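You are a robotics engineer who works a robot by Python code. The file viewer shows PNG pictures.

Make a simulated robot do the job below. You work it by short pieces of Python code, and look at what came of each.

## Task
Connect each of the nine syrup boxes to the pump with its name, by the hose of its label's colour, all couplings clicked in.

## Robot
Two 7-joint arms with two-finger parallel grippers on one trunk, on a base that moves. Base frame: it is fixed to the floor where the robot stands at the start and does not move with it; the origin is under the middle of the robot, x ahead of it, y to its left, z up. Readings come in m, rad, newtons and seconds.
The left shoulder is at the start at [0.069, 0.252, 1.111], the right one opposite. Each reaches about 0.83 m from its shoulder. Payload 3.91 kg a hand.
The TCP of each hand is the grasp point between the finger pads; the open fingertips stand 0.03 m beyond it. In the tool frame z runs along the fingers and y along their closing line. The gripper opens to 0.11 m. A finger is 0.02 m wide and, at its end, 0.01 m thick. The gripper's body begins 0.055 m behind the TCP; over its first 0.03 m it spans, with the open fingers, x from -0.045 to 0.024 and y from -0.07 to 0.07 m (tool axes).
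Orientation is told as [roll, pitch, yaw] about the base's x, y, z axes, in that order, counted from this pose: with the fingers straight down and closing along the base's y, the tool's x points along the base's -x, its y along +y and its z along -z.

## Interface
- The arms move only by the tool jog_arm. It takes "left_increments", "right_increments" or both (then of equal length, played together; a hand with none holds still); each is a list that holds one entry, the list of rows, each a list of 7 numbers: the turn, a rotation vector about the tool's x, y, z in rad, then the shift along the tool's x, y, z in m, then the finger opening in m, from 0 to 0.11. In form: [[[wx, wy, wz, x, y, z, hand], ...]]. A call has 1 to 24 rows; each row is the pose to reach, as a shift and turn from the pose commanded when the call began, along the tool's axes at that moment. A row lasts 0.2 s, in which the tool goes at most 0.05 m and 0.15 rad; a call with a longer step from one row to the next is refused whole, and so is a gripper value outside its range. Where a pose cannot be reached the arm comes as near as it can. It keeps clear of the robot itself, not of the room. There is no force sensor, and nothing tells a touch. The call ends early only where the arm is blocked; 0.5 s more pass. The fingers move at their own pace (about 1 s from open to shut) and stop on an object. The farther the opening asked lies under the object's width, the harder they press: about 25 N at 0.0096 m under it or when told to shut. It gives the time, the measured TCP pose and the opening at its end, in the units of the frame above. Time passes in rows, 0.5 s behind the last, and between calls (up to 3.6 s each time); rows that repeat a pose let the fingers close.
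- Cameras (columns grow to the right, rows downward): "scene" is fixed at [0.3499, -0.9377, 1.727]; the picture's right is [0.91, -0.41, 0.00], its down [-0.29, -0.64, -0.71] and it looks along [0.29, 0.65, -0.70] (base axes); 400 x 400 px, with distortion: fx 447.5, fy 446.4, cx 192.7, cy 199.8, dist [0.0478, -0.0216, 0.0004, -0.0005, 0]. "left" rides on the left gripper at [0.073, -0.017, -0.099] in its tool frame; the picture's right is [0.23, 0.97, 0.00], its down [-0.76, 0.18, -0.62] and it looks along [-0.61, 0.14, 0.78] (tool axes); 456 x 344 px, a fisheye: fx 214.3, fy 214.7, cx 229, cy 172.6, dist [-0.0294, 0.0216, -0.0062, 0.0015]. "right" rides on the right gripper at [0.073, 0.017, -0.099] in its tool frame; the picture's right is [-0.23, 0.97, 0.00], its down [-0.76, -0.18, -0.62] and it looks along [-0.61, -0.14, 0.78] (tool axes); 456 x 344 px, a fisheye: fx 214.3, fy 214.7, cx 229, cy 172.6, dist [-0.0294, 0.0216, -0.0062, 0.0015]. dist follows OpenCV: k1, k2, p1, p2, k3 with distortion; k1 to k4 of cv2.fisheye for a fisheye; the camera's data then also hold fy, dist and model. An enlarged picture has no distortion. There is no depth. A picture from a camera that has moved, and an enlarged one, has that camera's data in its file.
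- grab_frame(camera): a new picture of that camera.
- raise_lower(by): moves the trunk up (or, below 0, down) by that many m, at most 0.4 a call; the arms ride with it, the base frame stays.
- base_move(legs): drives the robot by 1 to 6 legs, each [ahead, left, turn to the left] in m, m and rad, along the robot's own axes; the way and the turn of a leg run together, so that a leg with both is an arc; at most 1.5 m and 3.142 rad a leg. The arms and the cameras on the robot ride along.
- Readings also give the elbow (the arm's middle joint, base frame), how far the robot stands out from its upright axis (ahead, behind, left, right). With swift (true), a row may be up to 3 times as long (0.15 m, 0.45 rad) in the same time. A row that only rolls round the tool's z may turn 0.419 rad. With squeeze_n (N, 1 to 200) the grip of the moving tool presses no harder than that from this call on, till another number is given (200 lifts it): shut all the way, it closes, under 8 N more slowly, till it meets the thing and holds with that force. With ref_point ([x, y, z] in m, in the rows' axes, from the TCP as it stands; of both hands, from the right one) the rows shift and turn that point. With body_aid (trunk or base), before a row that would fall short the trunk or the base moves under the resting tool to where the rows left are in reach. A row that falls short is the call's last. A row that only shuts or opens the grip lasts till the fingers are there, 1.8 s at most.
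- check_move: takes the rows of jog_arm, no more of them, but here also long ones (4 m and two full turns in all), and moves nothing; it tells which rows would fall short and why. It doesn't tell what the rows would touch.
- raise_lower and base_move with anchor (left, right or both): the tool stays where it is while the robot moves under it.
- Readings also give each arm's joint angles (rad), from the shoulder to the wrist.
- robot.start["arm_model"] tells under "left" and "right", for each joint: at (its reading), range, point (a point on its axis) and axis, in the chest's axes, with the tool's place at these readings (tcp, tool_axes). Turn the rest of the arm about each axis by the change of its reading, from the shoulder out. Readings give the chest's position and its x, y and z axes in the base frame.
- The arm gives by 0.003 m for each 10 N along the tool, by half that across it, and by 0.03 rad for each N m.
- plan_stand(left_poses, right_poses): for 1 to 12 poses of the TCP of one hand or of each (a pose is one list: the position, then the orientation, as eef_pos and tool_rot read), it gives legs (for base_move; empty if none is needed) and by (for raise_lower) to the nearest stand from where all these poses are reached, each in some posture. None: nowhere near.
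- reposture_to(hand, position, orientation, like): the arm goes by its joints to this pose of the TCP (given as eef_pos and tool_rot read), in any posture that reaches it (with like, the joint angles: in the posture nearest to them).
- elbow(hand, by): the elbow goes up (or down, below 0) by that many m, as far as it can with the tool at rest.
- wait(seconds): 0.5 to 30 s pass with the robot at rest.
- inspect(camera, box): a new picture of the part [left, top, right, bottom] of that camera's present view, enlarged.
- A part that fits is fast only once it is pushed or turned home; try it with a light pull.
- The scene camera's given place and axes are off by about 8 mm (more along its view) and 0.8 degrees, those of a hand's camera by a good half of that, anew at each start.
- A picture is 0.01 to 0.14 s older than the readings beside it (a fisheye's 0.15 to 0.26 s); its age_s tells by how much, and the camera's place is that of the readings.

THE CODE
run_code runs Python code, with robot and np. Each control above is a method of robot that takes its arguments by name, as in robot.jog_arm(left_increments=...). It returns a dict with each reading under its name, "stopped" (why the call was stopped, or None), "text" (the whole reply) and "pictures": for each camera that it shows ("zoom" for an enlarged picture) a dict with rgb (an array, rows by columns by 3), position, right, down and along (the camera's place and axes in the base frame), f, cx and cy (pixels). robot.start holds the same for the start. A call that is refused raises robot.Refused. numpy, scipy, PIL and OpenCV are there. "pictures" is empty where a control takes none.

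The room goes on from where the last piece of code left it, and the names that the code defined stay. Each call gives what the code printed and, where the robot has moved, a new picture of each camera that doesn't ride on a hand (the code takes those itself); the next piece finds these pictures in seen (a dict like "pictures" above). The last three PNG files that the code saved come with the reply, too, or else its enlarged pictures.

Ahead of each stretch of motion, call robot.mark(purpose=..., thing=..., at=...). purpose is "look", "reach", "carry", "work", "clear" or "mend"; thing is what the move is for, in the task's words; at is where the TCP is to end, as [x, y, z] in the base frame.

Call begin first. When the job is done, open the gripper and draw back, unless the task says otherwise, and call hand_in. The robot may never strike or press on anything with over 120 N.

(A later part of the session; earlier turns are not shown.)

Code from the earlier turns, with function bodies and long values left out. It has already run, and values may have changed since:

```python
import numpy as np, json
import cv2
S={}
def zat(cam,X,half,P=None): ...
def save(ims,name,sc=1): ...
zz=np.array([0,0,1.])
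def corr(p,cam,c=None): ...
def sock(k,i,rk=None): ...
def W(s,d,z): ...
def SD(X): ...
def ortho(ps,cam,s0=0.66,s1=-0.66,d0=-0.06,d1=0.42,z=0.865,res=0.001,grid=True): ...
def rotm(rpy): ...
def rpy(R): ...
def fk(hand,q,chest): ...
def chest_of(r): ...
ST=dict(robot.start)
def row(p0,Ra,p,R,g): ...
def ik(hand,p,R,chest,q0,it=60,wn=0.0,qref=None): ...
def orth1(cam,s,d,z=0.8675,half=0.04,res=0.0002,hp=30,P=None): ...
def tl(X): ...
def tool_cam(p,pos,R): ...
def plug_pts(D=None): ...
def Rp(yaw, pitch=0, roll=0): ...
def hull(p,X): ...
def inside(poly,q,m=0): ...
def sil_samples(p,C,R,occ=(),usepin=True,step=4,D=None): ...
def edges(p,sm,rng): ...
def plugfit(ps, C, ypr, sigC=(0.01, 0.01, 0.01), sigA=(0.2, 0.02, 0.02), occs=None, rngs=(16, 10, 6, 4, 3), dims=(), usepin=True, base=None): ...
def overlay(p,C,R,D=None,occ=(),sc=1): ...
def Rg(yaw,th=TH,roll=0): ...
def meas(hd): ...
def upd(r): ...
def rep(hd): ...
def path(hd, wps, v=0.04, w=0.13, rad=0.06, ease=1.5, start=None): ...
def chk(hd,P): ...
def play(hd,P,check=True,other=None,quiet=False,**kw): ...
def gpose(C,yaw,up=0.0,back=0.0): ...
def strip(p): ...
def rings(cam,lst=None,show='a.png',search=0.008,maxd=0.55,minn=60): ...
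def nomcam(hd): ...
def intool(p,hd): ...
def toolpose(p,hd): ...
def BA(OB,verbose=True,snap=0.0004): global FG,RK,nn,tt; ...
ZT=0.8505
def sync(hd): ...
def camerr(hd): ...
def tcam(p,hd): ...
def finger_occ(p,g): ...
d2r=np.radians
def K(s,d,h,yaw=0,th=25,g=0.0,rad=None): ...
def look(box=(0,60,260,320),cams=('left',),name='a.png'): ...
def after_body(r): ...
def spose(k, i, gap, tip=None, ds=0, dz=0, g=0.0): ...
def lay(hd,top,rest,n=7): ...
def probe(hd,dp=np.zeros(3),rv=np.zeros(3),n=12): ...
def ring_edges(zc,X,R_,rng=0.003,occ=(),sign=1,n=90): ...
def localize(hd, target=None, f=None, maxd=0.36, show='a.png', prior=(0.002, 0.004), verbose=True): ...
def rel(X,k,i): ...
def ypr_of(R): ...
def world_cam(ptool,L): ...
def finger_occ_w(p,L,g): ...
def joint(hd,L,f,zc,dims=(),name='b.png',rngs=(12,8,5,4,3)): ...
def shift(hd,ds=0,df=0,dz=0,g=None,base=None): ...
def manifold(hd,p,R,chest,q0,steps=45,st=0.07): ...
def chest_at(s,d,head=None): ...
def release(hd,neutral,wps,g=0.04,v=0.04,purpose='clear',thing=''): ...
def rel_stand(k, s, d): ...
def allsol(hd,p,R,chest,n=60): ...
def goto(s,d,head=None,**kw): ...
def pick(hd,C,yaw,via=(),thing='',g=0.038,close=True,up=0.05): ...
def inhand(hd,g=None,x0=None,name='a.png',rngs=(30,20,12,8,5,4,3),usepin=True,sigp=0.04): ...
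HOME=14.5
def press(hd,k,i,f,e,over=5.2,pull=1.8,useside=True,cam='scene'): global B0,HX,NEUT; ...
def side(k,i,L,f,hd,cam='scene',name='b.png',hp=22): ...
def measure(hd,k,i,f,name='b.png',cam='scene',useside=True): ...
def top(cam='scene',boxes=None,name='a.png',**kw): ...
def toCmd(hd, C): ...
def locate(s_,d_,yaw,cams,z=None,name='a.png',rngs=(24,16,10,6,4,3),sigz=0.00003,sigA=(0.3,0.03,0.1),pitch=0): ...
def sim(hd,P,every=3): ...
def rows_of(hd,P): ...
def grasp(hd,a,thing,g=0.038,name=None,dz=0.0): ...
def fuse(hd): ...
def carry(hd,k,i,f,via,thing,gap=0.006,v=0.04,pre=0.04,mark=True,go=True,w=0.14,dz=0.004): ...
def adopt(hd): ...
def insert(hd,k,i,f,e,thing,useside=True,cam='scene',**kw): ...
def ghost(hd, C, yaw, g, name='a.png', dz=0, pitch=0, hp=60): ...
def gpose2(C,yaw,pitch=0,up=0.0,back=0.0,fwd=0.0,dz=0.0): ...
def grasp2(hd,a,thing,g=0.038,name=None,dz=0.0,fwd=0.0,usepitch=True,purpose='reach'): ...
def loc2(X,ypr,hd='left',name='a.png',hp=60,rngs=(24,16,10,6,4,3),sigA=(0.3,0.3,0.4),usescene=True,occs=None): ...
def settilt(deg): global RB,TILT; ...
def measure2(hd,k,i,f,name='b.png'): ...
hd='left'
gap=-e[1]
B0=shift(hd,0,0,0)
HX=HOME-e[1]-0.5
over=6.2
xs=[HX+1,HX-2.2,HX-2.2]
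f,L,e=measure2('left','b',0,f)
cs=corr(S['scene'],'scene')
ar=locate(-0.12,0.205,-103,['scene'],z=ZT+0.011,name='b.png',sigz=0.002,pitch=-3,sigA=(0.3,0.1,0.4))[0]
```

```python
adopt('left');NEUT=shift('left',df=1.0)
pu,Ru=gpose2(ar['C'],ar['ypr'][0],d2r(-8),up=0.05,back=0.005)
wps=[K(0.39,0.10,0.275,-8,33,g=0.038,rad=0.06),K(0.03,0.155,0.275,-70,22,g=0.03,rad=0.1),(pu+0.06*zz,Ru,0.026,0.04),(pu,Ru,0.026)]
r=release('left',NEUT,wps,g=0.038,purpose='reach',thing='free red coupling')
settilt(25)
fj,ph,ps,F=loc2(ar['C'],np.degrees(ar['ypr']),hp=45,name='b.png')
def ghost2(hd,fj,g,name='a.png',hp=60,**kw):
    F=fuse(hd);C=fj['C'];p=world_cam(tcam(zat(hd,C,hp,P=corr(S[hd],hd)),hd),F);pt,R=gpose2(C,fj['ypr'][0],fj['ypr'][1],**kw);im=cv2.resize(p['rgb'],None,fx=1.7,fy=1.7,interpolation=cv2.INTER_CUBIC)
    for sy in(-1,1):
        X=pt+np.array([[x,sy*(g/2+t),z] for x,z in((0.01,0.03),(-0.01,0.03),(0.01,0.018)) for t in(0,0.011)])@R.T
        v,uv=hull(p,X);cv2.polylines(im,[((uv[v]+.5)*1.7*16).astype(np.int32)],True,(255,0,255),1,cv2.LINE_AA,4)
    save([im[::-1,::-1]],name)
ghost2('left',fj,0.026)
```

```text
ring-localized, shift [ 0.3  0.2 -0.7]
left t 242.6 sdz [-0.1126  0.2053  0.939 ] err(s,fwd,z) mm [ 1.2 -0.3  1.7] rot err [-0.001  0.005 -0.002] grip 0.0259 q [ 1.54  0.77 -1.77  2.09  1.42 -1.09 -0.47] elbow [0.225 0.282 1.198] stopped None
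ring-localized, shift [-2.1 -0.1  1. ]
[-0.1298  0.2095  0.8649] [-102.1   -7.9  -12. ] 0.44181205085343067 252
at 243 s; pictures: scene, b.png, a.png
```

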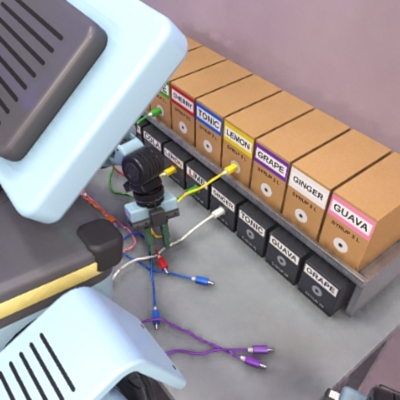

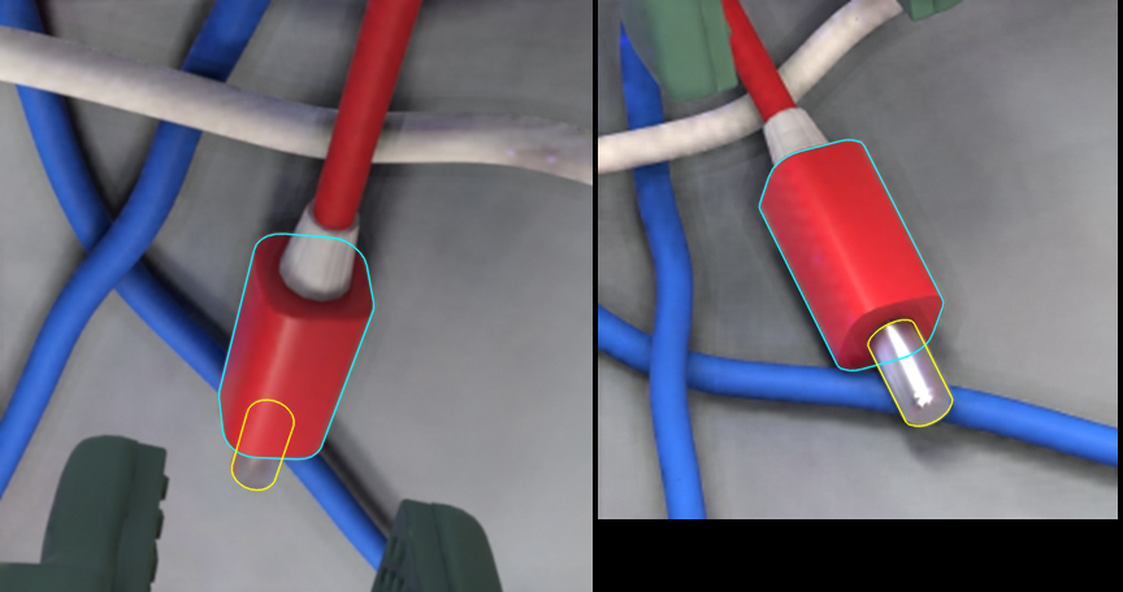

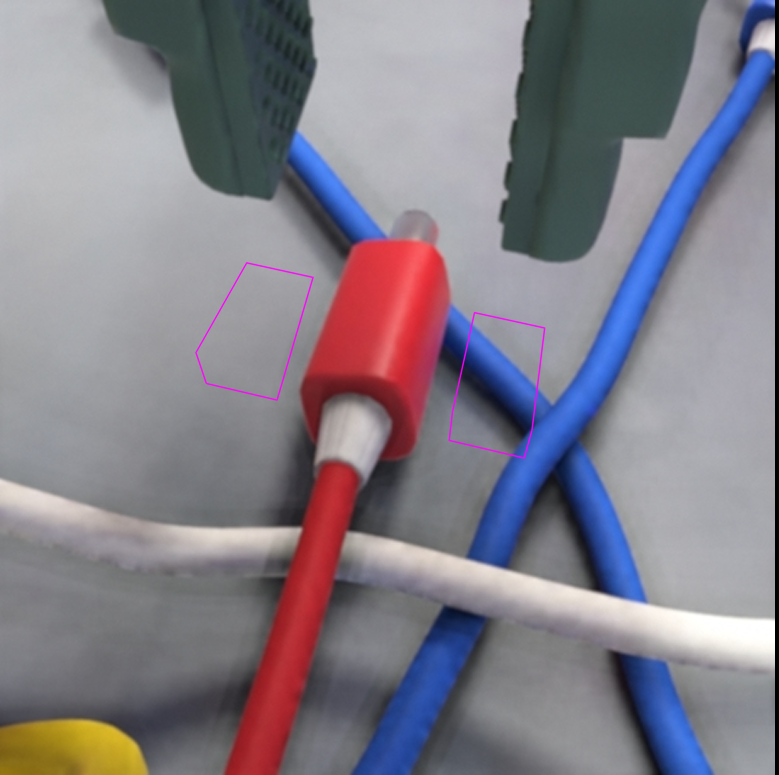

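```python
fj['C'][2]-=0.0008
f=grasp2('left',fj,'free red coupling',g=0.026,name='b.png',dz=-0.0005)
via=[K(-0.09,0.195,0.13,-90,20,rad=0.05),K(0.02,0.15,0.26,-45,25,rad=0.07),K(0.10,0.10,0.235,-5,25,rad=0.04)]
P=carry('left','b',3,f,via,'red coupling to CHERRY box',go=False)
```

```text
left t 244.3 sdz [-0.12    0.2064  0.8901] err(s,fwd,z) mm [1.  1.2 0.7] rot err [-0.001  0.005  0.003] grip 0.0159 q [ 1.46  0.72 -1.82  2.01  1.32 -1.01 -0.46] elbow [0.213 0.274 1.171] stopped None
in hand: centre(fwd,left,up) [ 11.86  -0.22 -22.98] ypr [  0.2   0.6 -13.7] tip [ 41.16  -0.12 -22.69] med 0.25 n 112
18 rows
every row is in reach
0 [ 1.47  0.74 -1.81  2.04  1.32 -1.02 -0.44] 0.0 wrist [-0.06  0.2   1.08]
3 [ 1.62  0.95 -1.69  2.19  1.46 -1.08 -0.23] 0.0 wrist [-0.01  0.2   1.17]
6 [ 1.73  1.15 -1.6   2.25  1.52 -1.14  0.06] 0.0 wrist [0.05 0.2  1.24]
9 [ 1.8   1.24 -1.57  2.22  1.46 -1.2   0.38] 0.0 wrist [0.08 0.2  1.27]
12 [ 1.78  1.25 -1.59  2.15  1.31 -1.25  0.73] 0.0 wrist [0.1  0.19 1.26]
15 [ 1.72  1.07 -1.63  1.82  1.23 -1.19  0.83] 0.0 wrist [0.11 0.1  1.23]
at 244 s; pictures: scene, b.png
```

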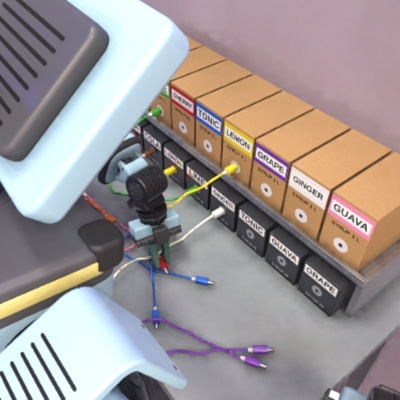

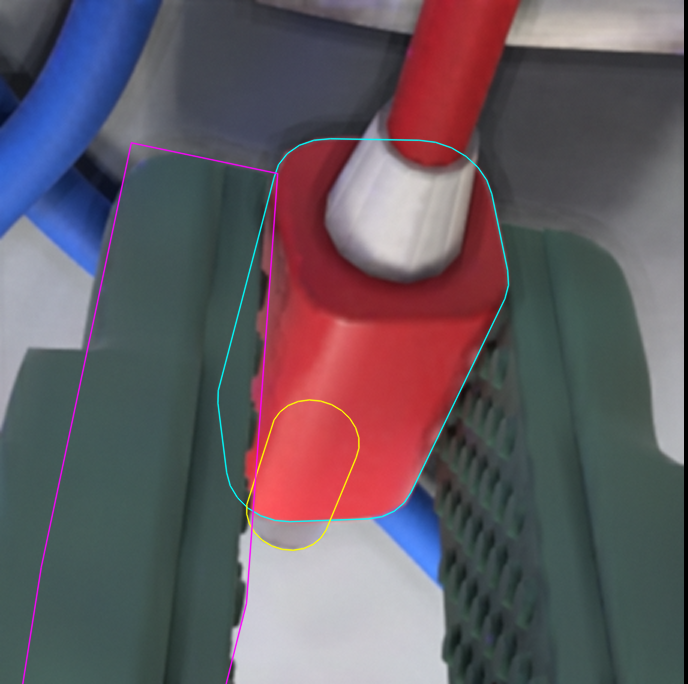

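```python
via=[K(-0.085,0.2,0.12,-90,20,rad=0.05),K(0.025,0.165,0.225,-45,25,rad=0.07),K(0.10,0.10,0.215,-5,25,rad=0.04)]
r=carry('left','b',3,f,via,'red coupling to CHERRY box',v=0.035)
if ST['left_grip_width']>0.013: f,L,e=measure('left','b',3,f,useside=False)
look((40,60,300,320),cams=('left',),name='a.png')
```

```text
19 rows
left t 248.3 sdz [0.1056 0.0105 1.0525] err(s,fwd,z) mm [-0.3  1.9  0.3] rot err [-0.001  0.003  0.002] grip 0.0153 q [ 1.7   1.03 -1.6   1.76  1.24 -1.2   0.8 ] elbow [0.289 0.339 1.243] stopped None
cam-derived err (s,fwd,z) [-0.71  2.24 -0.52] [-0.0023  0.0036 -0.0014]
in hand: centre(fwd,left,up) [ 12.58  -0.15 -23.73] ypr [-0.3  0.9 -7.1] tip [ 41.88  -0.3  -23.27] med 0.41 n 112
hand-only tip rel [ 1.71 -4.82 -1.93] depth_eq -8.5 tool ypr [-0.   -0.09  0.05] ex [ 2.7 -1.3 -0.8 -3.   1.7  0.9] [('p', 1, 66), ('p', 2, 67), ('p', 3, 69), ('p', 4, 66), ('p', 5, 56), ('b', 1, 90), ('b', 2, 72), ('b', 3, 23), ('b', 3, 11), ('b', 4, 90), ('b', 5, 72)]
TIP REL [ 1.71 -4.82 -1.93]
at 248 s; pictures: scene, b.png, a.png
```

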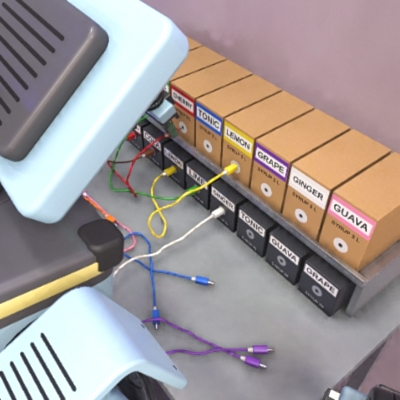

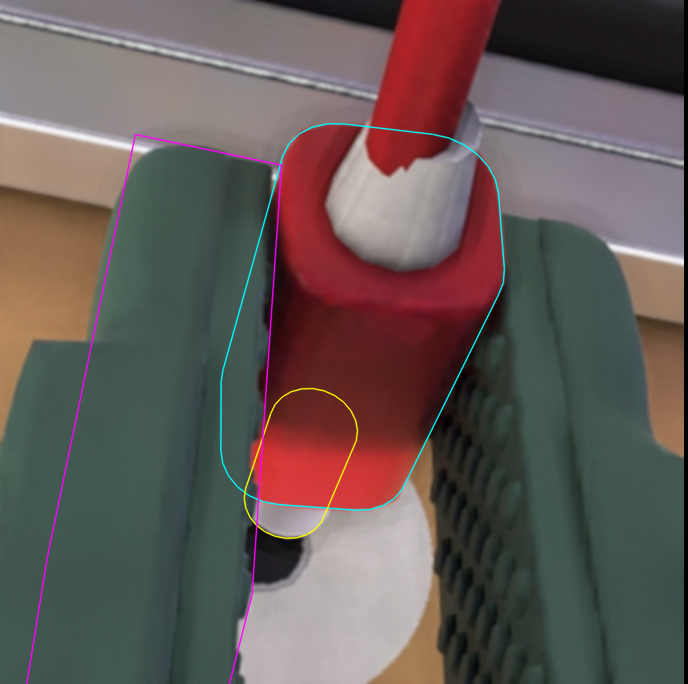

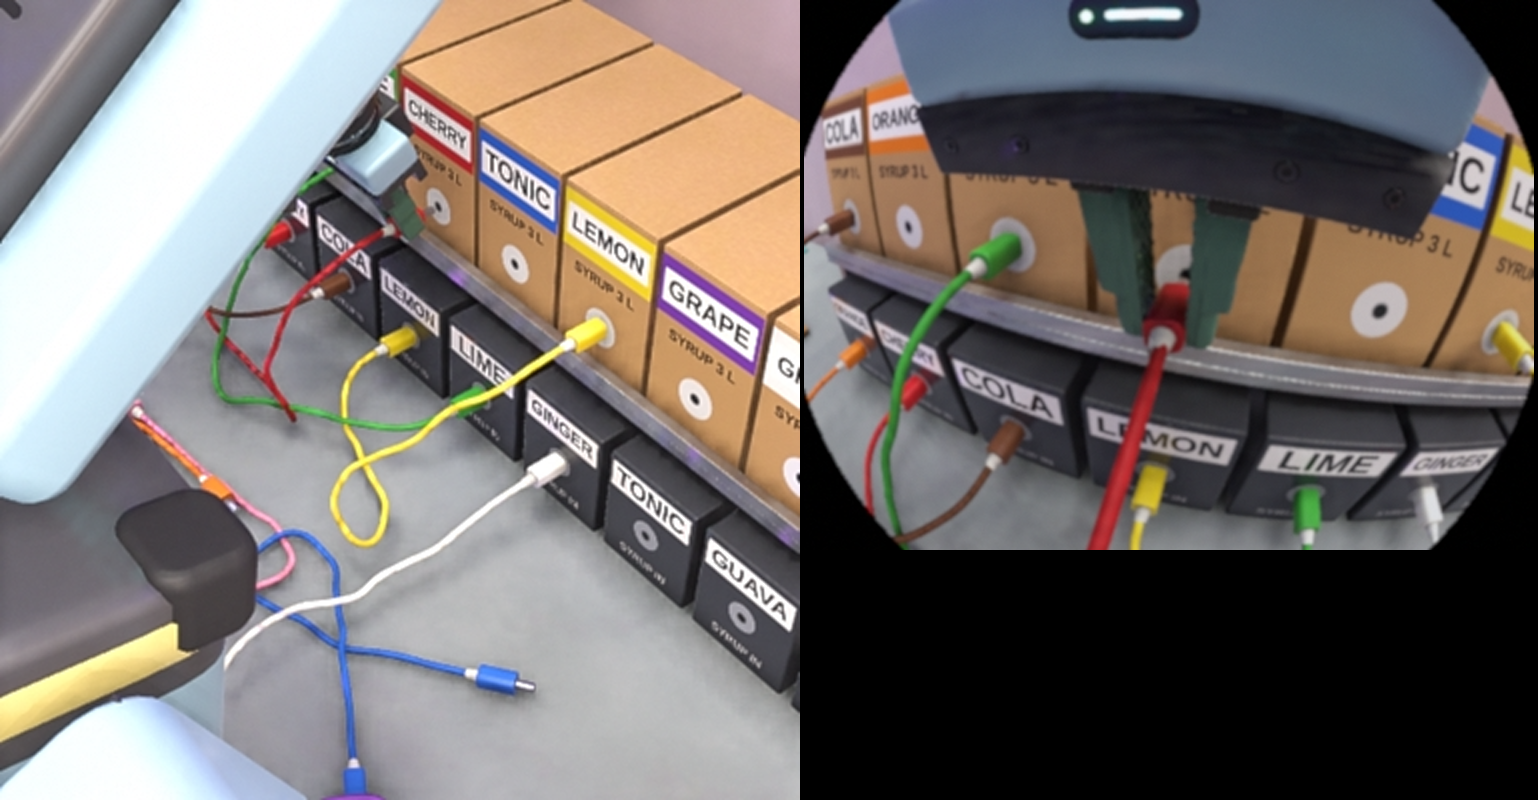

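```python
f,L,e=insert('left','b',3,f,e,'red coupling into CHERRY box',useside=False)
save([zat('scene',sock('b',3),16,P=corr(seen['scene'],'scene'))],'a.png')
```

```text
in hand: centre(fwd,left,up) [ 12.44  -0.18 -23.6 ] ypr [-0.3  0.8 -6.3] tip [ 41.74  -0.36 -23.17] med 0.34 n 111
hand-only tip rel [-0.07  4.35 -0.32] depth_eq 3.7 tool ypr [ 0.06 -0.21  0.05] ex [ 0.4 -1.6 -0.3 -1.3  0.6 -0.3] [('p', 2, 67), ('p', 3, 69), ('p', 4, 68), ('p', 5, 56), ('b', 1, 90), ('b', 2, 72), ('b', 3, 15), ('b', 4, 90), ('b', 5, 72)]
TIP REL [-0.07  4.35 -0.32]
left t 251.7 sdz [ 0.1063 -0.0092  1.0547] err(s,fwd,z) mm [2.1 2.3 0. ] rot err [0.    0.003 0.004] grip 0.0153 q [ 1.7   0.99 -1.59  1.68  1.25 -1.2   0.76] elbow [0.279 0.325 1.243] stopped None
in hand: centre(fwd,left,up) [ 12.8   -0.09 -23.9 ] ypr [-0.3  1.6 -6.8] tip [ 42.09  -0.26 -23.1 ] med 0.26 n 111
hand-only tip rel [ 0.06 15.81 -0.19] depth_eq 15.4 tool ypr [ 0.08 -0.45  0.15] ex [ 1.5  0.5 -0.6  3.3 -1.   0.7] [('p', 2, 67), ('p', 3, 69), ('p', 4, 67), ('b', 1, 90), ('b', 2, 72), ('b', 3, 13), ('b', 4, 90), ('b', 5, 72)]
TIP REL [ 0.06 15.81 -0.19]
at 252 s; pictures: scene, b.png, a.png
```

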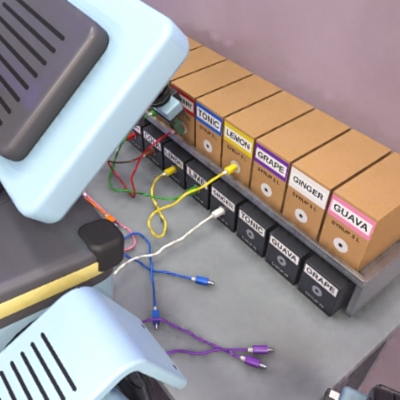

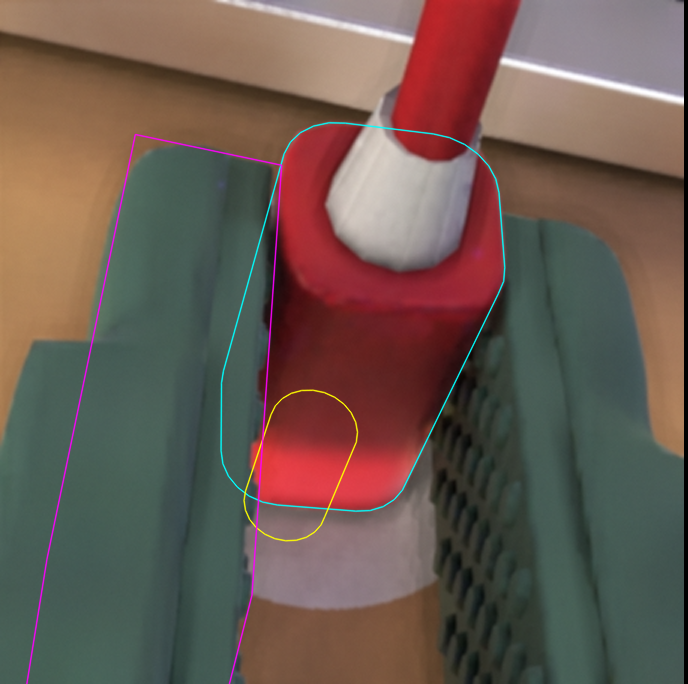

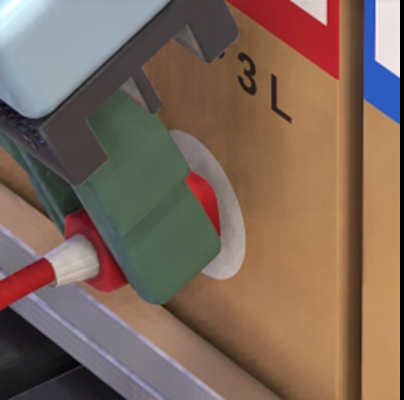

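```python
S['scene']=robot.grab_frame(camera='scene')['pictures']['scene']
a=locate(-0.224,0.163,-54,['scene'],name=None,sigA=(0.3,0.05,0.3))[0]
adopt('left');NEUT=shift('left',df=1.8)
pu,Ru=gpose(a['C'],a['ypr'][0],up=0.055,back=0.005)
wps=[K(0.085,0.09,0.265,-8,g=0.038,rad=0.06),K(-0.15,0.16,0.25,-45,g=0.038,rad=0.08),(pu+0.04*zz,Ru,0.038,0.04),(pu,Ru,0.038)]
r=release('left',NEUT,wps,g=0.038,purpose='reach',thing='blue coupling')
s_,d_,_=SD(a['C'])
a=locate(s_,d_,np.degrees(a['ypr'][0]),['left'],name='b.png',sigA=(0.3,0.05,0.3))[0]
look((100,180,300,380),cams=('left',),name='a.png')
```

```text
scene plug [-0.2241  0.1632  0.8585] ypr [-54.2   0.8   9.1] med 0.18 n 109
ring-localized, shift [ 0.1  1.1 -1.3]
left t 255.8 sdz [-0.211   0.1731  0.9421] err(s,fwd,z) mm [-1.1  0.3  4.3] rot err [-0.001  0.003  0.   ] grip 0.0384 q [ 1.5   0.52 -1.77  2.06  0.94 -1.07  0.75] elbow [0.158 0.241 1.173] stopped None
ring-localized, shift [-1.4 -1.   1.1]
left plug [-0.2249  0.163   0.8585] ypr [-55.8   2.9   5.5] med 0.39 n 128
at 256 s; pictures: scene, b.png, a.png
```

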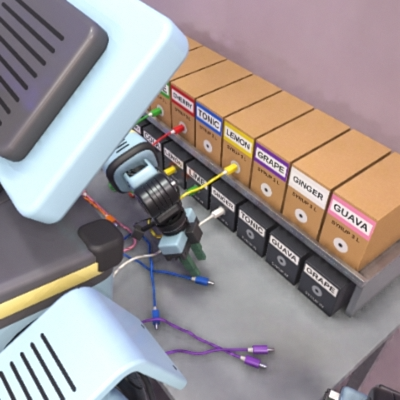

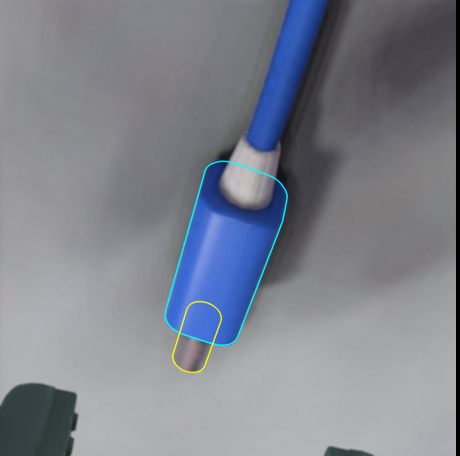

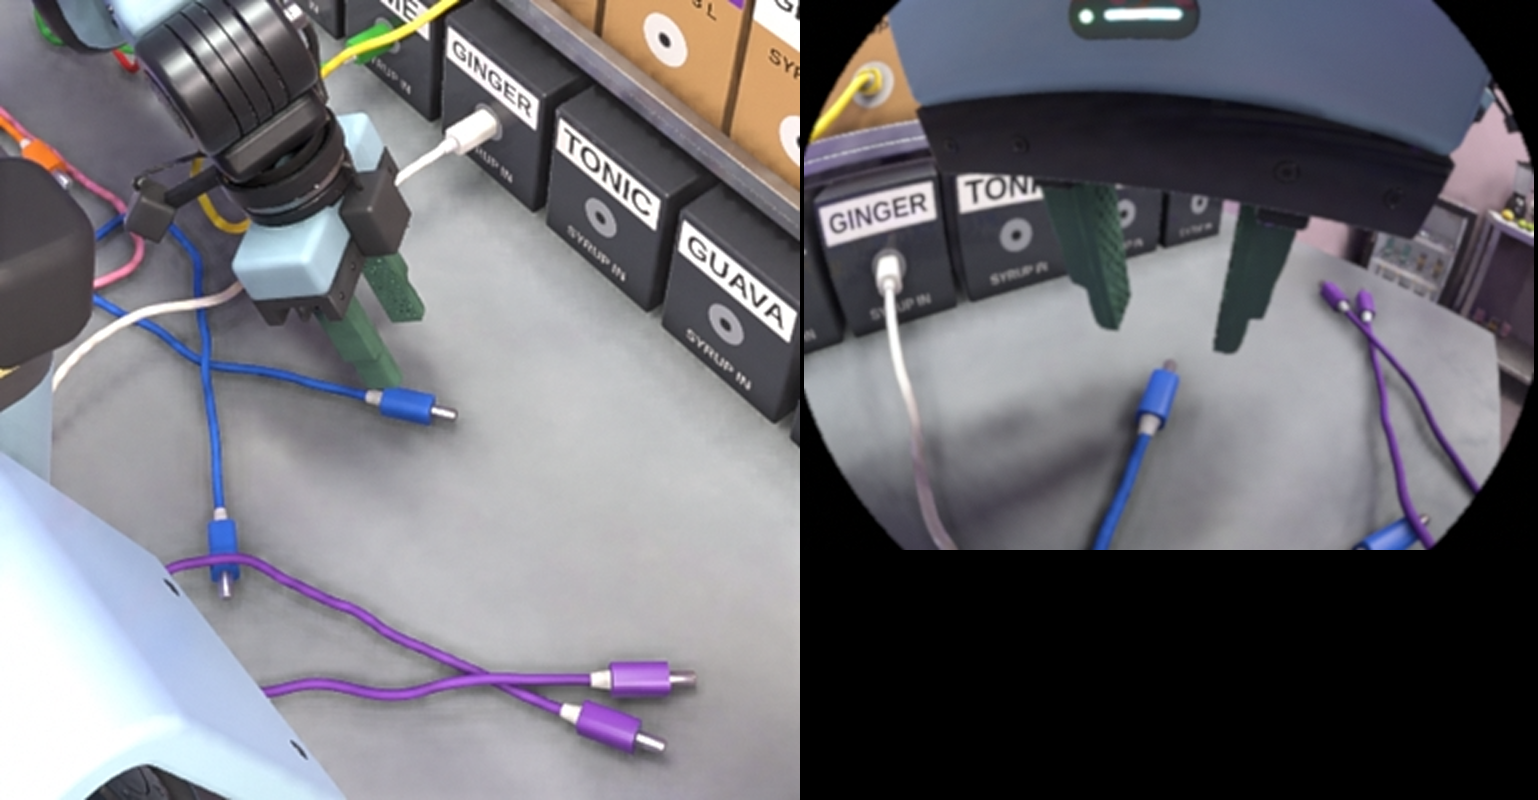

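```python
f=grasp('left',a,'blue coupling',g=0.036,name='c.png')
via=[K(-0.213,0.155,0.075,-38,rad=0.03)]
r=carry('left','p',6,f,via,'blue coupling to TONIC pump',v=0.03)
if ST['left_grip_width']>0.013: f,L,e=measure('left','p',6,f,useside=True)
look((60,140,300,380),cams=('left',),name='a.png')
```

```text
left t 257.7 sdz [-0.2133  0.1701  0.8829] err(s,fwd,z) mm [ 1.2 -0.1  0.1] rot err [0.002 0.006 0.001] grip 0.0152 q [ 1.4   0.49 -1.81  1.95  0.86 -0.98  0.7 ] elbow [0.147 0.247 1.144] stopped None
in hand: centre(fwd,left,up) [ 13.8   -0.38 -23.72] ypr [-0.2  2.5  5.6] tip [ 43.08  -0.47 -22.43] med 0.43 n 108
11 rows
left t 260.1 sdz [-0.2111  0.0466  0.9222] err(s,fwd,z) mm [ 0.2  2.5 -0. ] rot err [-0.     0.    -0.002] grip 0.0151 q [ 1.4   0.27 -1.6   1.58  0.81 -1.36  1.4 ] elbow [0.078 0.224 1.143] stopped None
cam-derived err (s,fwd,z) [ 0.25  2.4  -0.58] [-0.0011  0.0017 -0.0013]
in hand: centre(fwd,left,up) [ 14.13  -0.17 -23.97] ypr [-0.   3.   5.5] tip [ 43.39  -0.18 -22.46] med 0.33 n 109
hand-only tip rel [ 1.73 -6.05 -0.93] depth_eq -7.8 tool ypr [-0.27 -0.41 -0.12] ex [ 2.2 -0.2 -2.1  5.7 -2.6  1. ] [('p', 4, 66), ('p', 5, 65), ('p', 6, 28), ('p', 6, 9), ('p', 7, 90), ('p', 8, 90)]
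joint: centre [ 14.04  -0.17 -23.89] ypr [-0.2  2.9  5.3] tip [ 43.3   -0.25 -22.41] med 0.37 n 128 {}
joint tip rel [ 1.66 -6.14 -0.89] plug ypr [-0.41  2.48  5.18]
TIP REL [ 1.695 -6.095 -0.91 ]
at 260 s; pictures: scene, c.png, b.png, a.png
```

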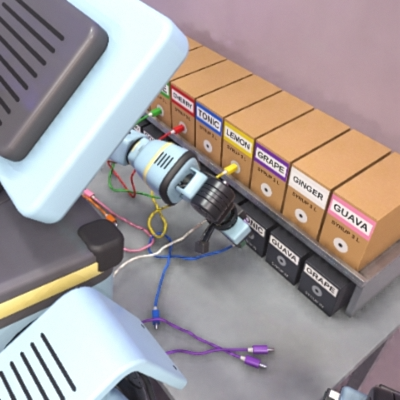

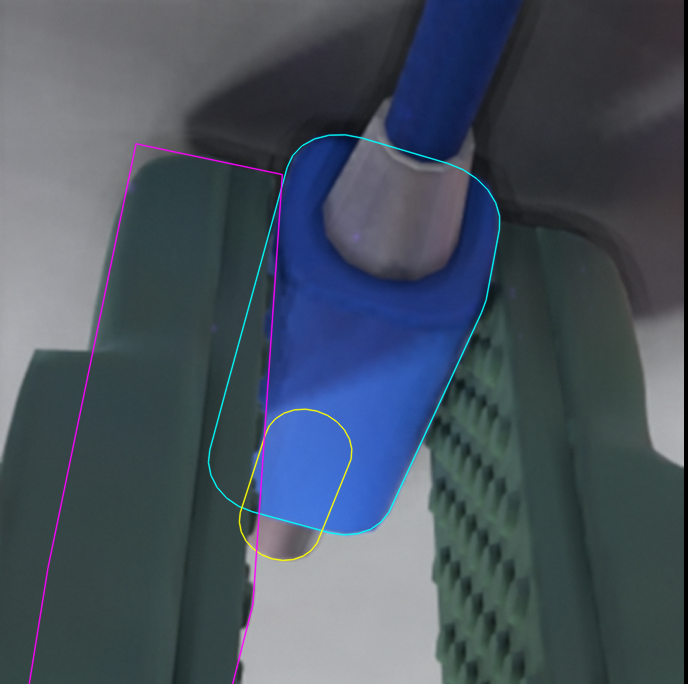

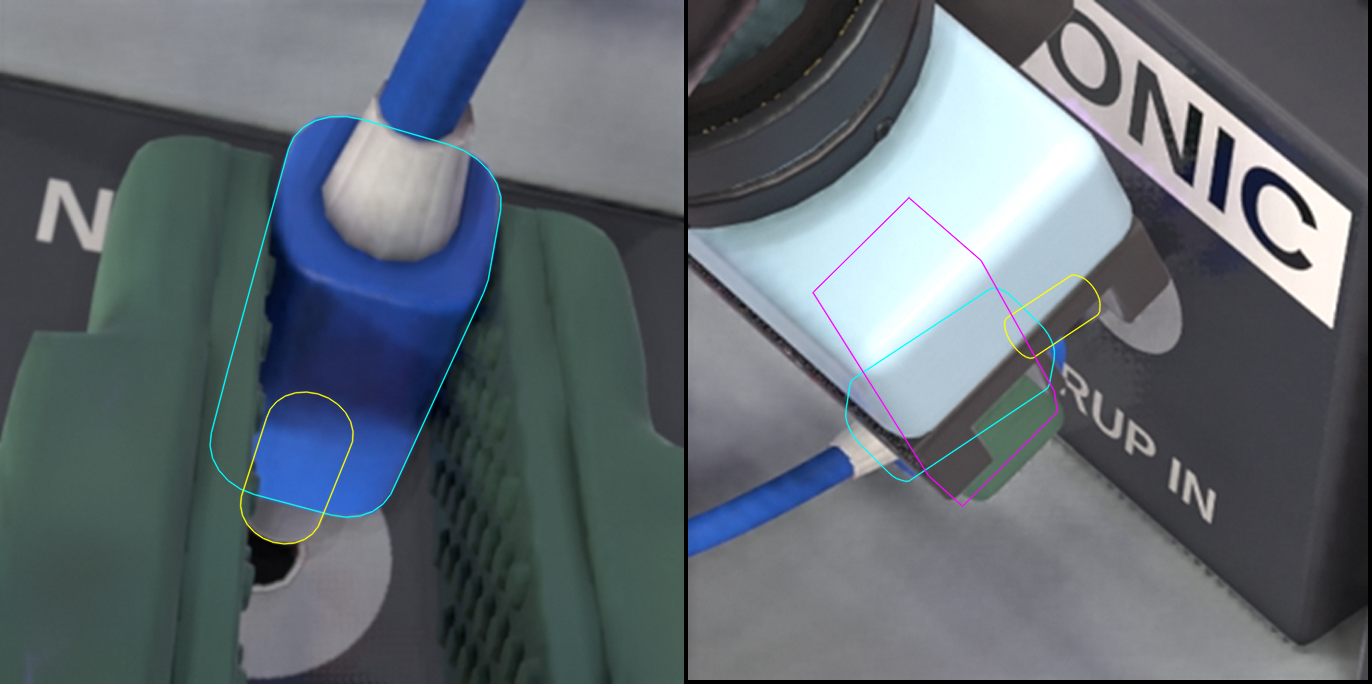

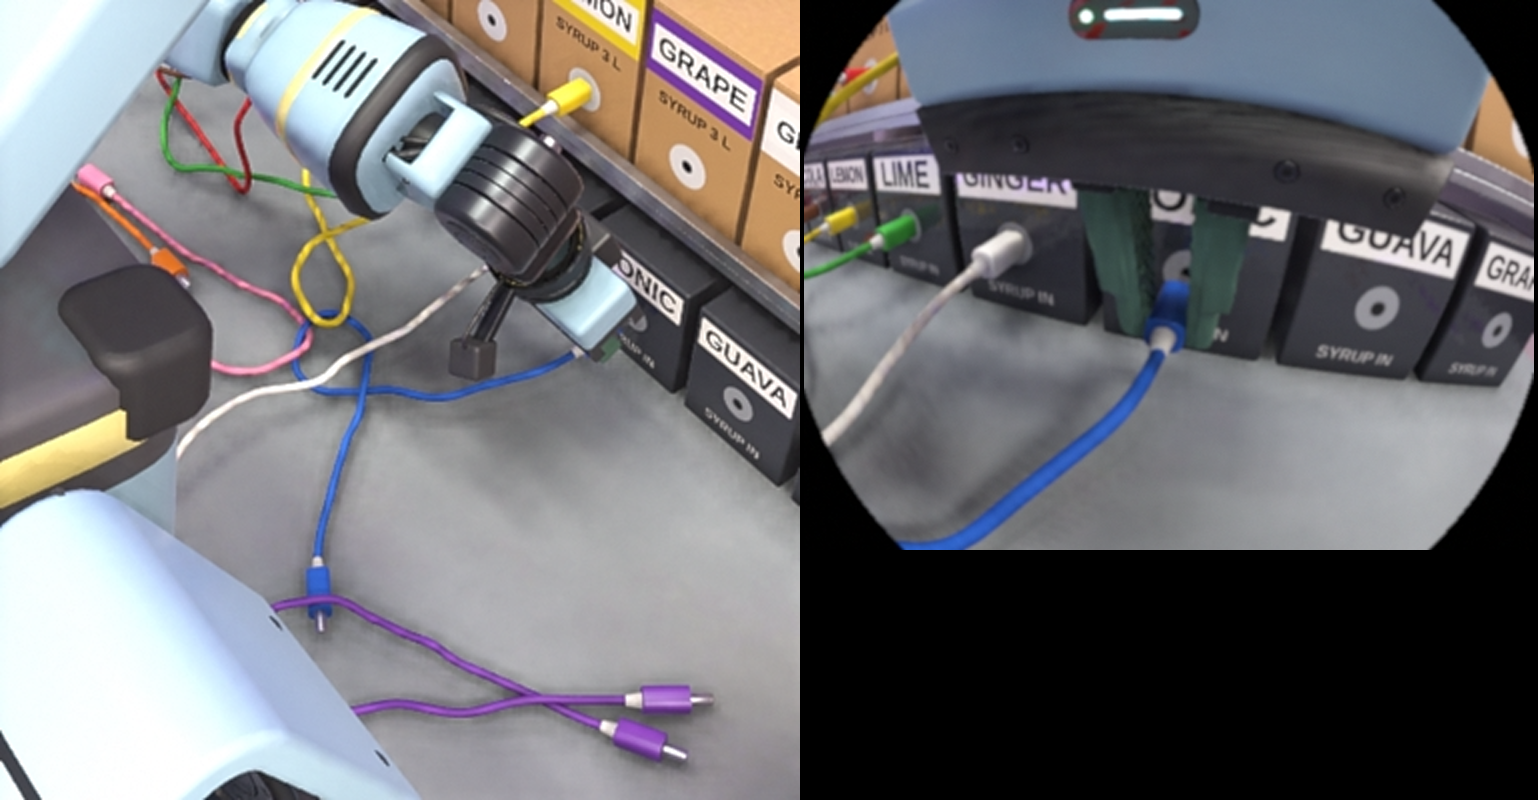

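```python
f,L,e=insert('left','p',6,f,e,'blue coupling into TONIC pump',useside=False)
top(name='a.png')
```

```text
in hand: centre(fwd,left,up) [ 13.03  -0.36 -23.26] ypr [0.2 1.9 6.3] tip [ 42.32  -0.23 -22.3 ] med 0.65 n 108
hand-only tip rel [-0.07  3.3   0.01] depth_eq 3.3 tool ypr [-0.1  -0.12  0.11] ex [ 1.3 -2.  -0.2 -0.1 -0.1  0.7] [('p', 4, 67), ('p', 5, 65), ('p', 6, 21), ('p', 7, 90), ('p', 8, 90)]
TIP REL [-0.07  3.3   0.01]
left t 263.3 sdz [-0.2132  0.0291  0.9234] err(s,fwd,z) mm [-0.3 -1.5  0.1] rot err [ 0.     0.01  -0.004] grip 0.0151 q [ 1.4   0.25 -1.58  1.49  0.83 -1.34  1.34] elbow [0.069 0.223 1.143] stopped None
in hand: centre(fwd,left,up) [ 14.76   0.01 -24.48] ypr [0.2 4.9 3.9] tip [ 43.95   0.13 -21.98] med 0.32 n 110
hand-only tip rel [-0.07 15.23  0.37] depth_eq 15.9 tool ypr [-0.2  -0.76  0.07] ex [ 1.3  0.6 -0.2  0.8 -0.5  0. ] [('p', 4, 68), ('p', 5, 65), ('p', 6, 16), ('p', 7, 90), ('p', 8, 90), ('b', 4, 15)]
TIP REL [-0.07 15.23  0.37]
at 263 s; pictures: scene, b.png, a.png
```

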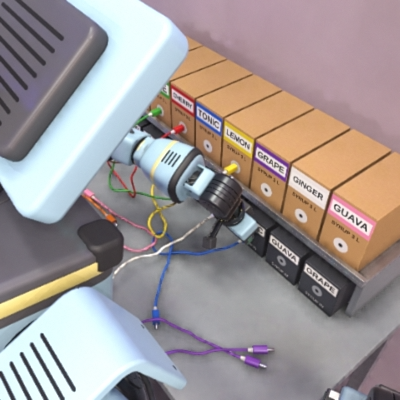

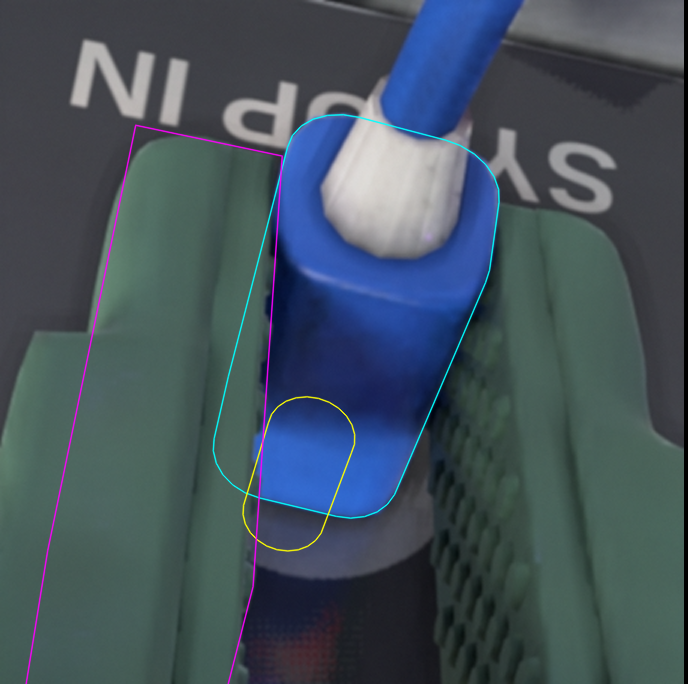

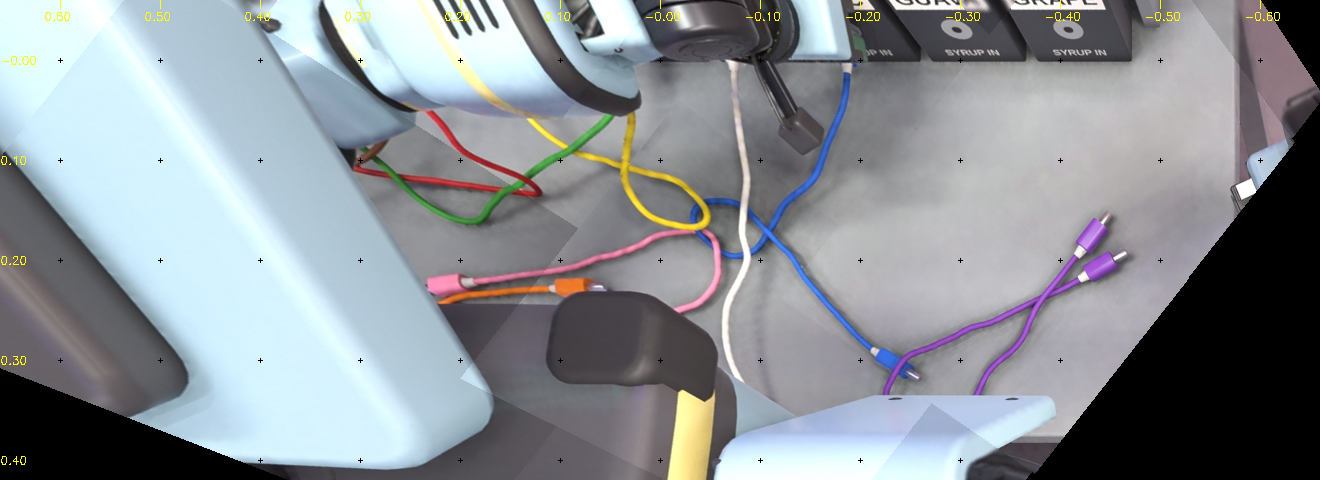

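```python
L0=L;print('before',rel(L['p'],'p',6))
r=play('left',[shift('left',df=-2.5)]*2,check=False)
f2,L,e=measure('left','p',6,f,useside=False);print('after',rel(L['p'],'p',6))
```

```text
before [ -0.07 -28.43  22.93]
left t 263.8 sdz [-0.2132  0.0293  0.9231] err(s,fwd,z) mm [-0.3  0.8 -0.2] rot err [-0.001  0.002 -0.003] grip 0.0151 q [ 1.4   0.25 -1.58  1.5   0.82 -1.34  1.35] elbow [0.071 0.224 1.142] stopped None
in hand: centre(fwd,left,up) [ 15.36   0.09 -24.95] ypr [0.  5.6 3.4] tip [ 44.52   0.12 -22.07] med 0.31 n 112
hand-only tip rel [-0.02 15.72  0.45] depth_eq 16.6 tool ypr [-0.2  -0.1   0.04] ex [ 1.7  0.4 -0.5 -0.5  0.9  0. ] [('p', 4, 67), ('p', 5, 65), ('p', 6, 16), ('p', 7, 90), ('p', 8, 90)]
TIP REL [-0.02 15.72  0.45]
after [  0.01 -28.76  22.61]
at 264 s; pictures: scene, b.png
```

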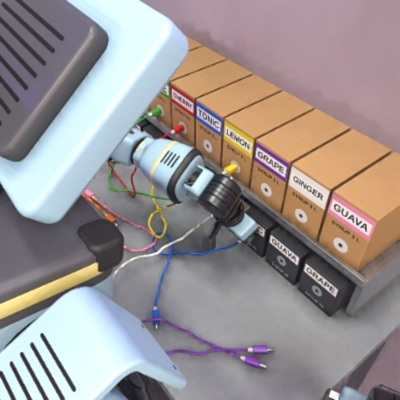

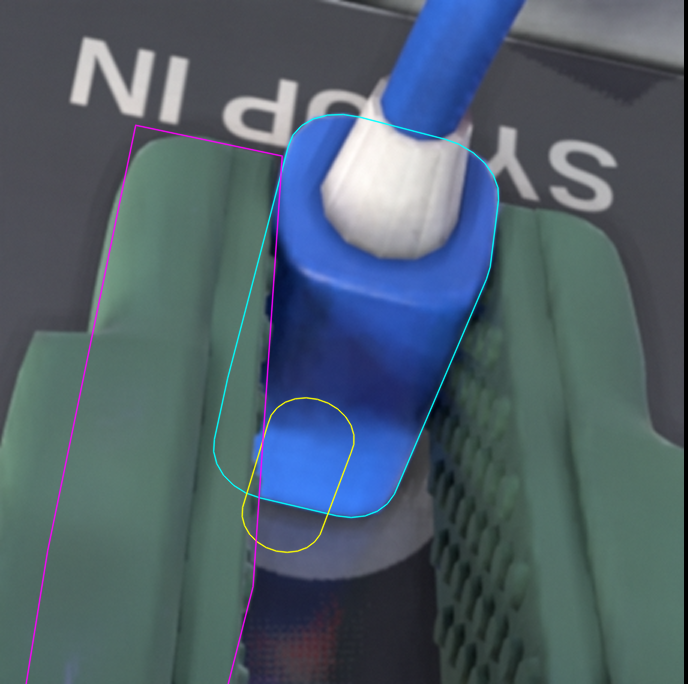

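```python
S['scene']=robot.grab_frame(camera='scene')['pictures']['scene']
a1=locate(-0.435,0.172,-35,['scene'],name='b.png',sigA=(0.3,0.05,0.3))[0]
a2=locate(-0.442,0.205,-60,['scene'],name='c.png',sigA=(0.3,0.05,0.3))[0]
pu,Ru=gpose(a1['C'],a1['ypr'][0],up=0.055,back=0.005);pg,_=gpose(a1['C'],a1['ypr'][0])
P=path('left',[K(-0.22,0.07,0.13,0,g=0.038),(pu,Ru,0.038),(pg,Ru,0.038),K(-0.42,0.14,0.08,-15),spose('p',8,0.04),spose('p',8,-0.02)],v=0.06)
print(len(P),chk('left',P));sim('left',P,2)
look((150,200,400,400),cams=('right',),name='a.png')
```

```text
scene plug [-0.433   0.1776  0.8585] ypr [-38.6   1.8  14.2] med 0.12 n 130
scene plug [-0.4422  0.2079  0.8585] ypr [-61.4   2.8   8.9] med 0.22 n 124
14 left hand would fall short: row 12, 13, 14 (row 12: the arm would meet the robot's body; short by 0.01 m and 0.035 rad; no clear posture reaches the last pose from here; it does with the base 0.0 m ahead and -0.1 to the left; it does with the tool turned by [-0.454, -0.122, -0.227] rad about the base axes; with body_aid the robot looks for a place from which the rows are in reach)
0 [ 1.41  0.26 -1.58  1.57  0.83 -1.39  1.38] 0.0 wrist [-0.21  0.12  1.11]
2 [ 1.44  0.17 -1.59  1.72  0.84 -1.46  1.39] 0.0 wrist [-0.26  0.18  1.14]
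4 [ 1.42  0.01 -1.64  1.66  0.83 -1.39  1.27] 0.0 wrist [-0.32  0.22  1.12]
6 [ 1.35 -0.17 -1.72  1.49  0.81 -1.26  1.12] 0.0 wrist [-0.37  0.25  1.09]
8 [ 1.33 -0.21 -1.69  1.37  0.77 -1.31  1.26] 0.0 wrist [-0.39  0.23  1.08]
10 [ 1.35 -0.27 -1.63  1.22  0.78 -1.39  1.38] 0.0 wrist [-0.41  0.2   1.1 ]
12 [ 1.44 -0.37 -1.7   0.78  0.95 -1.25  1.36] 0.032 wrist [-0.4   0.11  1.09]
13 [ 1.44 -0.37 -1.68  0.72  0.95 -1.22  1.31] 0.04 wrist [-0.39  0.1   1.1 ]
at 264 s; pictures: scene, b.png, c.png, a.png
```

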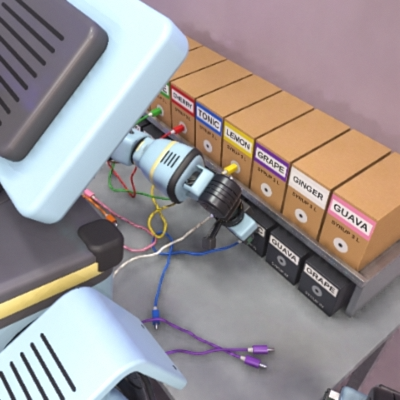

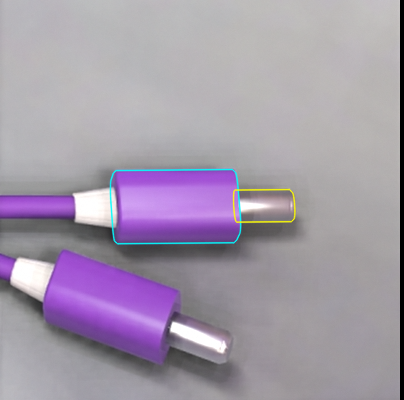

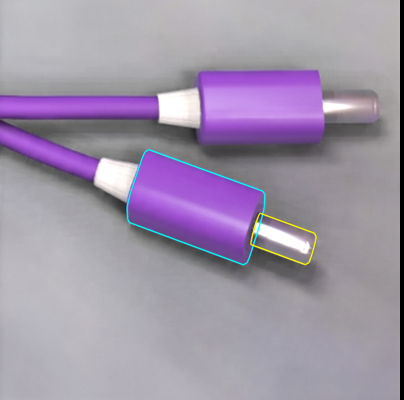

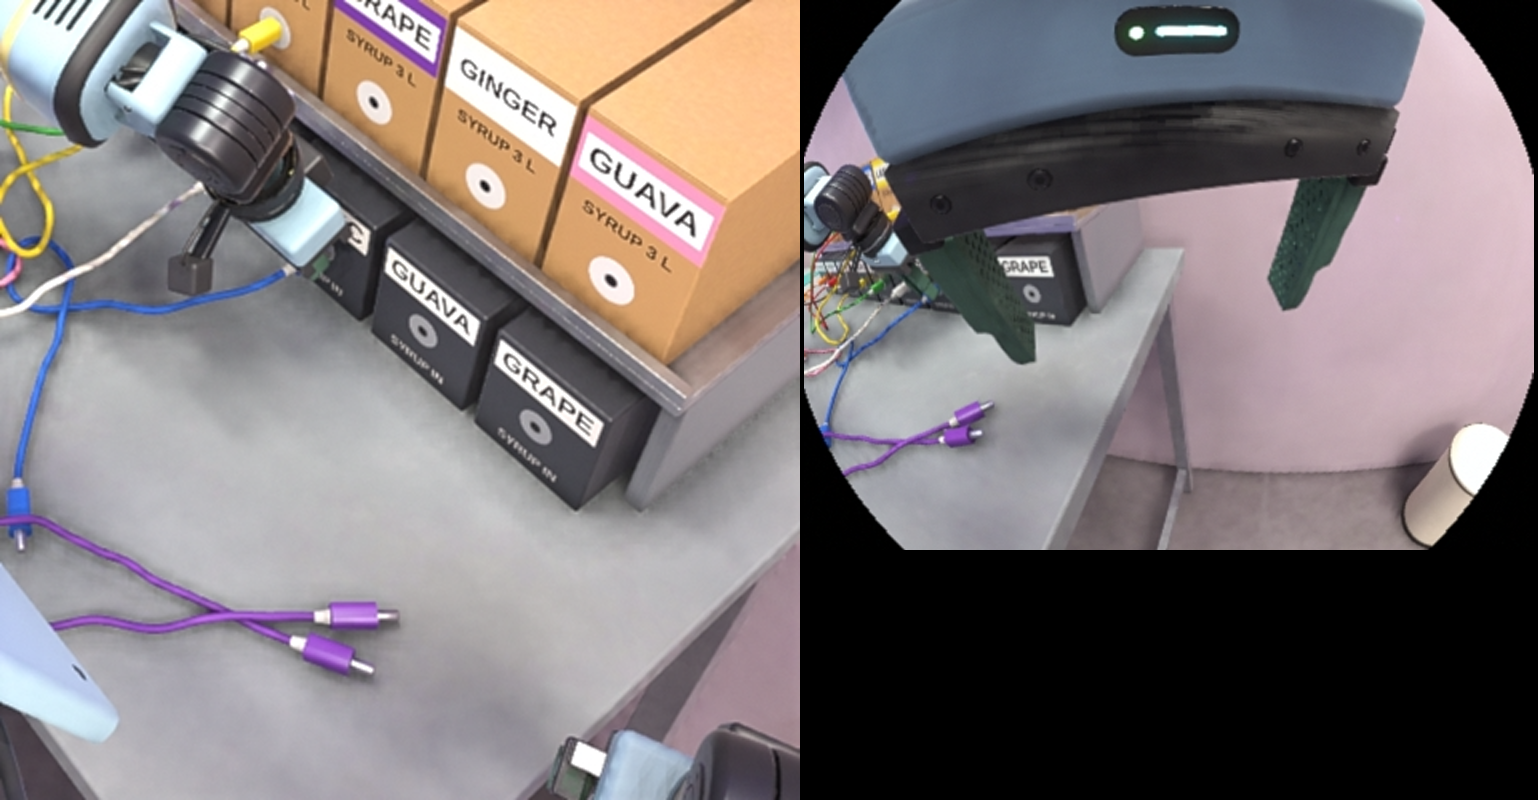

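```python
SB=-0.312
pu,Ru=gpose(a1['C'],a1['ypr'][0],up=0.06,back=0.005)
k=rel_stand((pu,Ru,0.03),SB,0.546);print(SD(k[0]))
# reach test at the new stand
ch=chest_at(SB,0.546);q=np.array(ST['left_joint angles'])
for nm,ps_ in [('pre',(pu,Ru)),('p8',spose('p',8,-0.02)),('b8',spose('b',8,-0.02)),('b4',spose('b',4,-0.02)),('b1',spose('b',1,-0.02))]:
    q,e_,PP=ik('left',ps_[0],ps_[1],ch,q,it=200);print(nm,q.round(2),round(e_,4))
adopt('left');NEUT=shift('left',df=1.5)
wps=[K(-0.235,0.10,0.13,-8,g=0.036,rad=0.05),(k[0]+0.015*zz,k[1],0.03,0.03),k]
r=release('left',NEUT,wps,g=0.038,purpose='reach',thing='purple coupling')
robot.mark(purpose='reach',thing='purple coupling',at=list(map(float,pu)))
r=goto(SB,0.546);print(r['stopped'],ST['robot x, y, heading'],SD(np.r_[ST['robot x, y, heading'][:2],0]))
rep('left')
s_,d_,_=SD(a1['C'])
fj,ph,ps,F=loc2(a1['C'],np.degrees(a1['ypr']),hp=45,name='b.png')
ghost2('left',fj,0.027)
```

```text
[-0.3453  0.191   0.9428]
pre [ 1.4   0.07 -1.68  1.81  0.82 -1.33  1.15] 0.0002
p8 [ 1.39 -0.18 -1.57  1.01  0.82 -1.31  1.29] 0.0001
b8 [ 1.6  -0.2  -1.43  0.96  0.96 -1.45  1.16] 0.0
b4 [ 1.51  0.91 -1.33  1.67  1.14 -1.32  0.77] 0.0
b1 [ 1.51  1.09 -1.25  0.89  1.51 -1.17 -0.24] 0.0001
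ring-localized, shift [ 0.1  1.6 -0.5]
left t 267.0 sdz [-0.3467  0.1919  0.9447] err(s,fwd,z) mm [-1.4 -0.9  1.9] rot err [0.    0.005 0.002] grip 0.0299 q [ 1.42  0.06 -1.69  1.81  0.83 -1.33  1.16] elbow [0.008 0.219 1.142] stopped None
sync left [-78.7  -2.3   0.1] [-0.0018  0.0048  0.0038]
sync right [-75.4  -0.2  -0.7] [ 0.0003 -0.0002  0.0028]
{'stopped': None, 'robot x, y, heading': [0.2806, -0.5571, 0.245], 'chest position': [0.2731, -0.5614, 1.2539], 'chest axes': [[0.9571, 0.2376, -0.1659], [-0.2408, 0.9706, 0.0006], [0.1611, 0.0394, 0.9861]], 'trunk travel left (down, up)': [-0.504, 0.01]} base sd [-0.3102  0.5466  0.    ]
left t 268.7 sdz [-0.4242  0.1927  0.9436] err(s,fwd,z) mm [-0.2  0.5  0.7] rot err [ 0.    -0.002  0.001] grip 0.0299 q [ 1.42  0.06 -1.69  1.81  0.83 -1.33  1.16] elbow [-0.07   0.222  1.144] stopped None
right t 268.7 sdz [-0.7443  0.2069  1.0398] err(s,fwd,z) mm [-1.9 -0.4  0.4] rot err [0.001 0.001 0.001] grip 0.1103 q [ 0.57  1.85 -0.71  2.23  1.57 -0.75  0.09] elbow [-0.887  0.541  1.328] stopped None
None [0.2806, -0.5571, 0.245] [-0.3102  0.5466  0.    ]
left t 268.7 sdz [-0.4242  0.1927  0.9436] err(s,fwd,z) mm [-0.2  0.5  0.7] rot err [ 0.    -0.002  0.001] grip 0.0299 q [ 1.42  0.06 -1.69  1.81  0.83 -1.33  1.16] elbow [-0.07   0.222  1.144] stopped None
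ring-localized, shift [ 0.2  2.3 -0.1]
[-0.4327  0.1774  0.8581] [-38.1   0.7  12.8] 0.3780453058880597 302
at 269 s; pictures: scene, b.png, a.png
```

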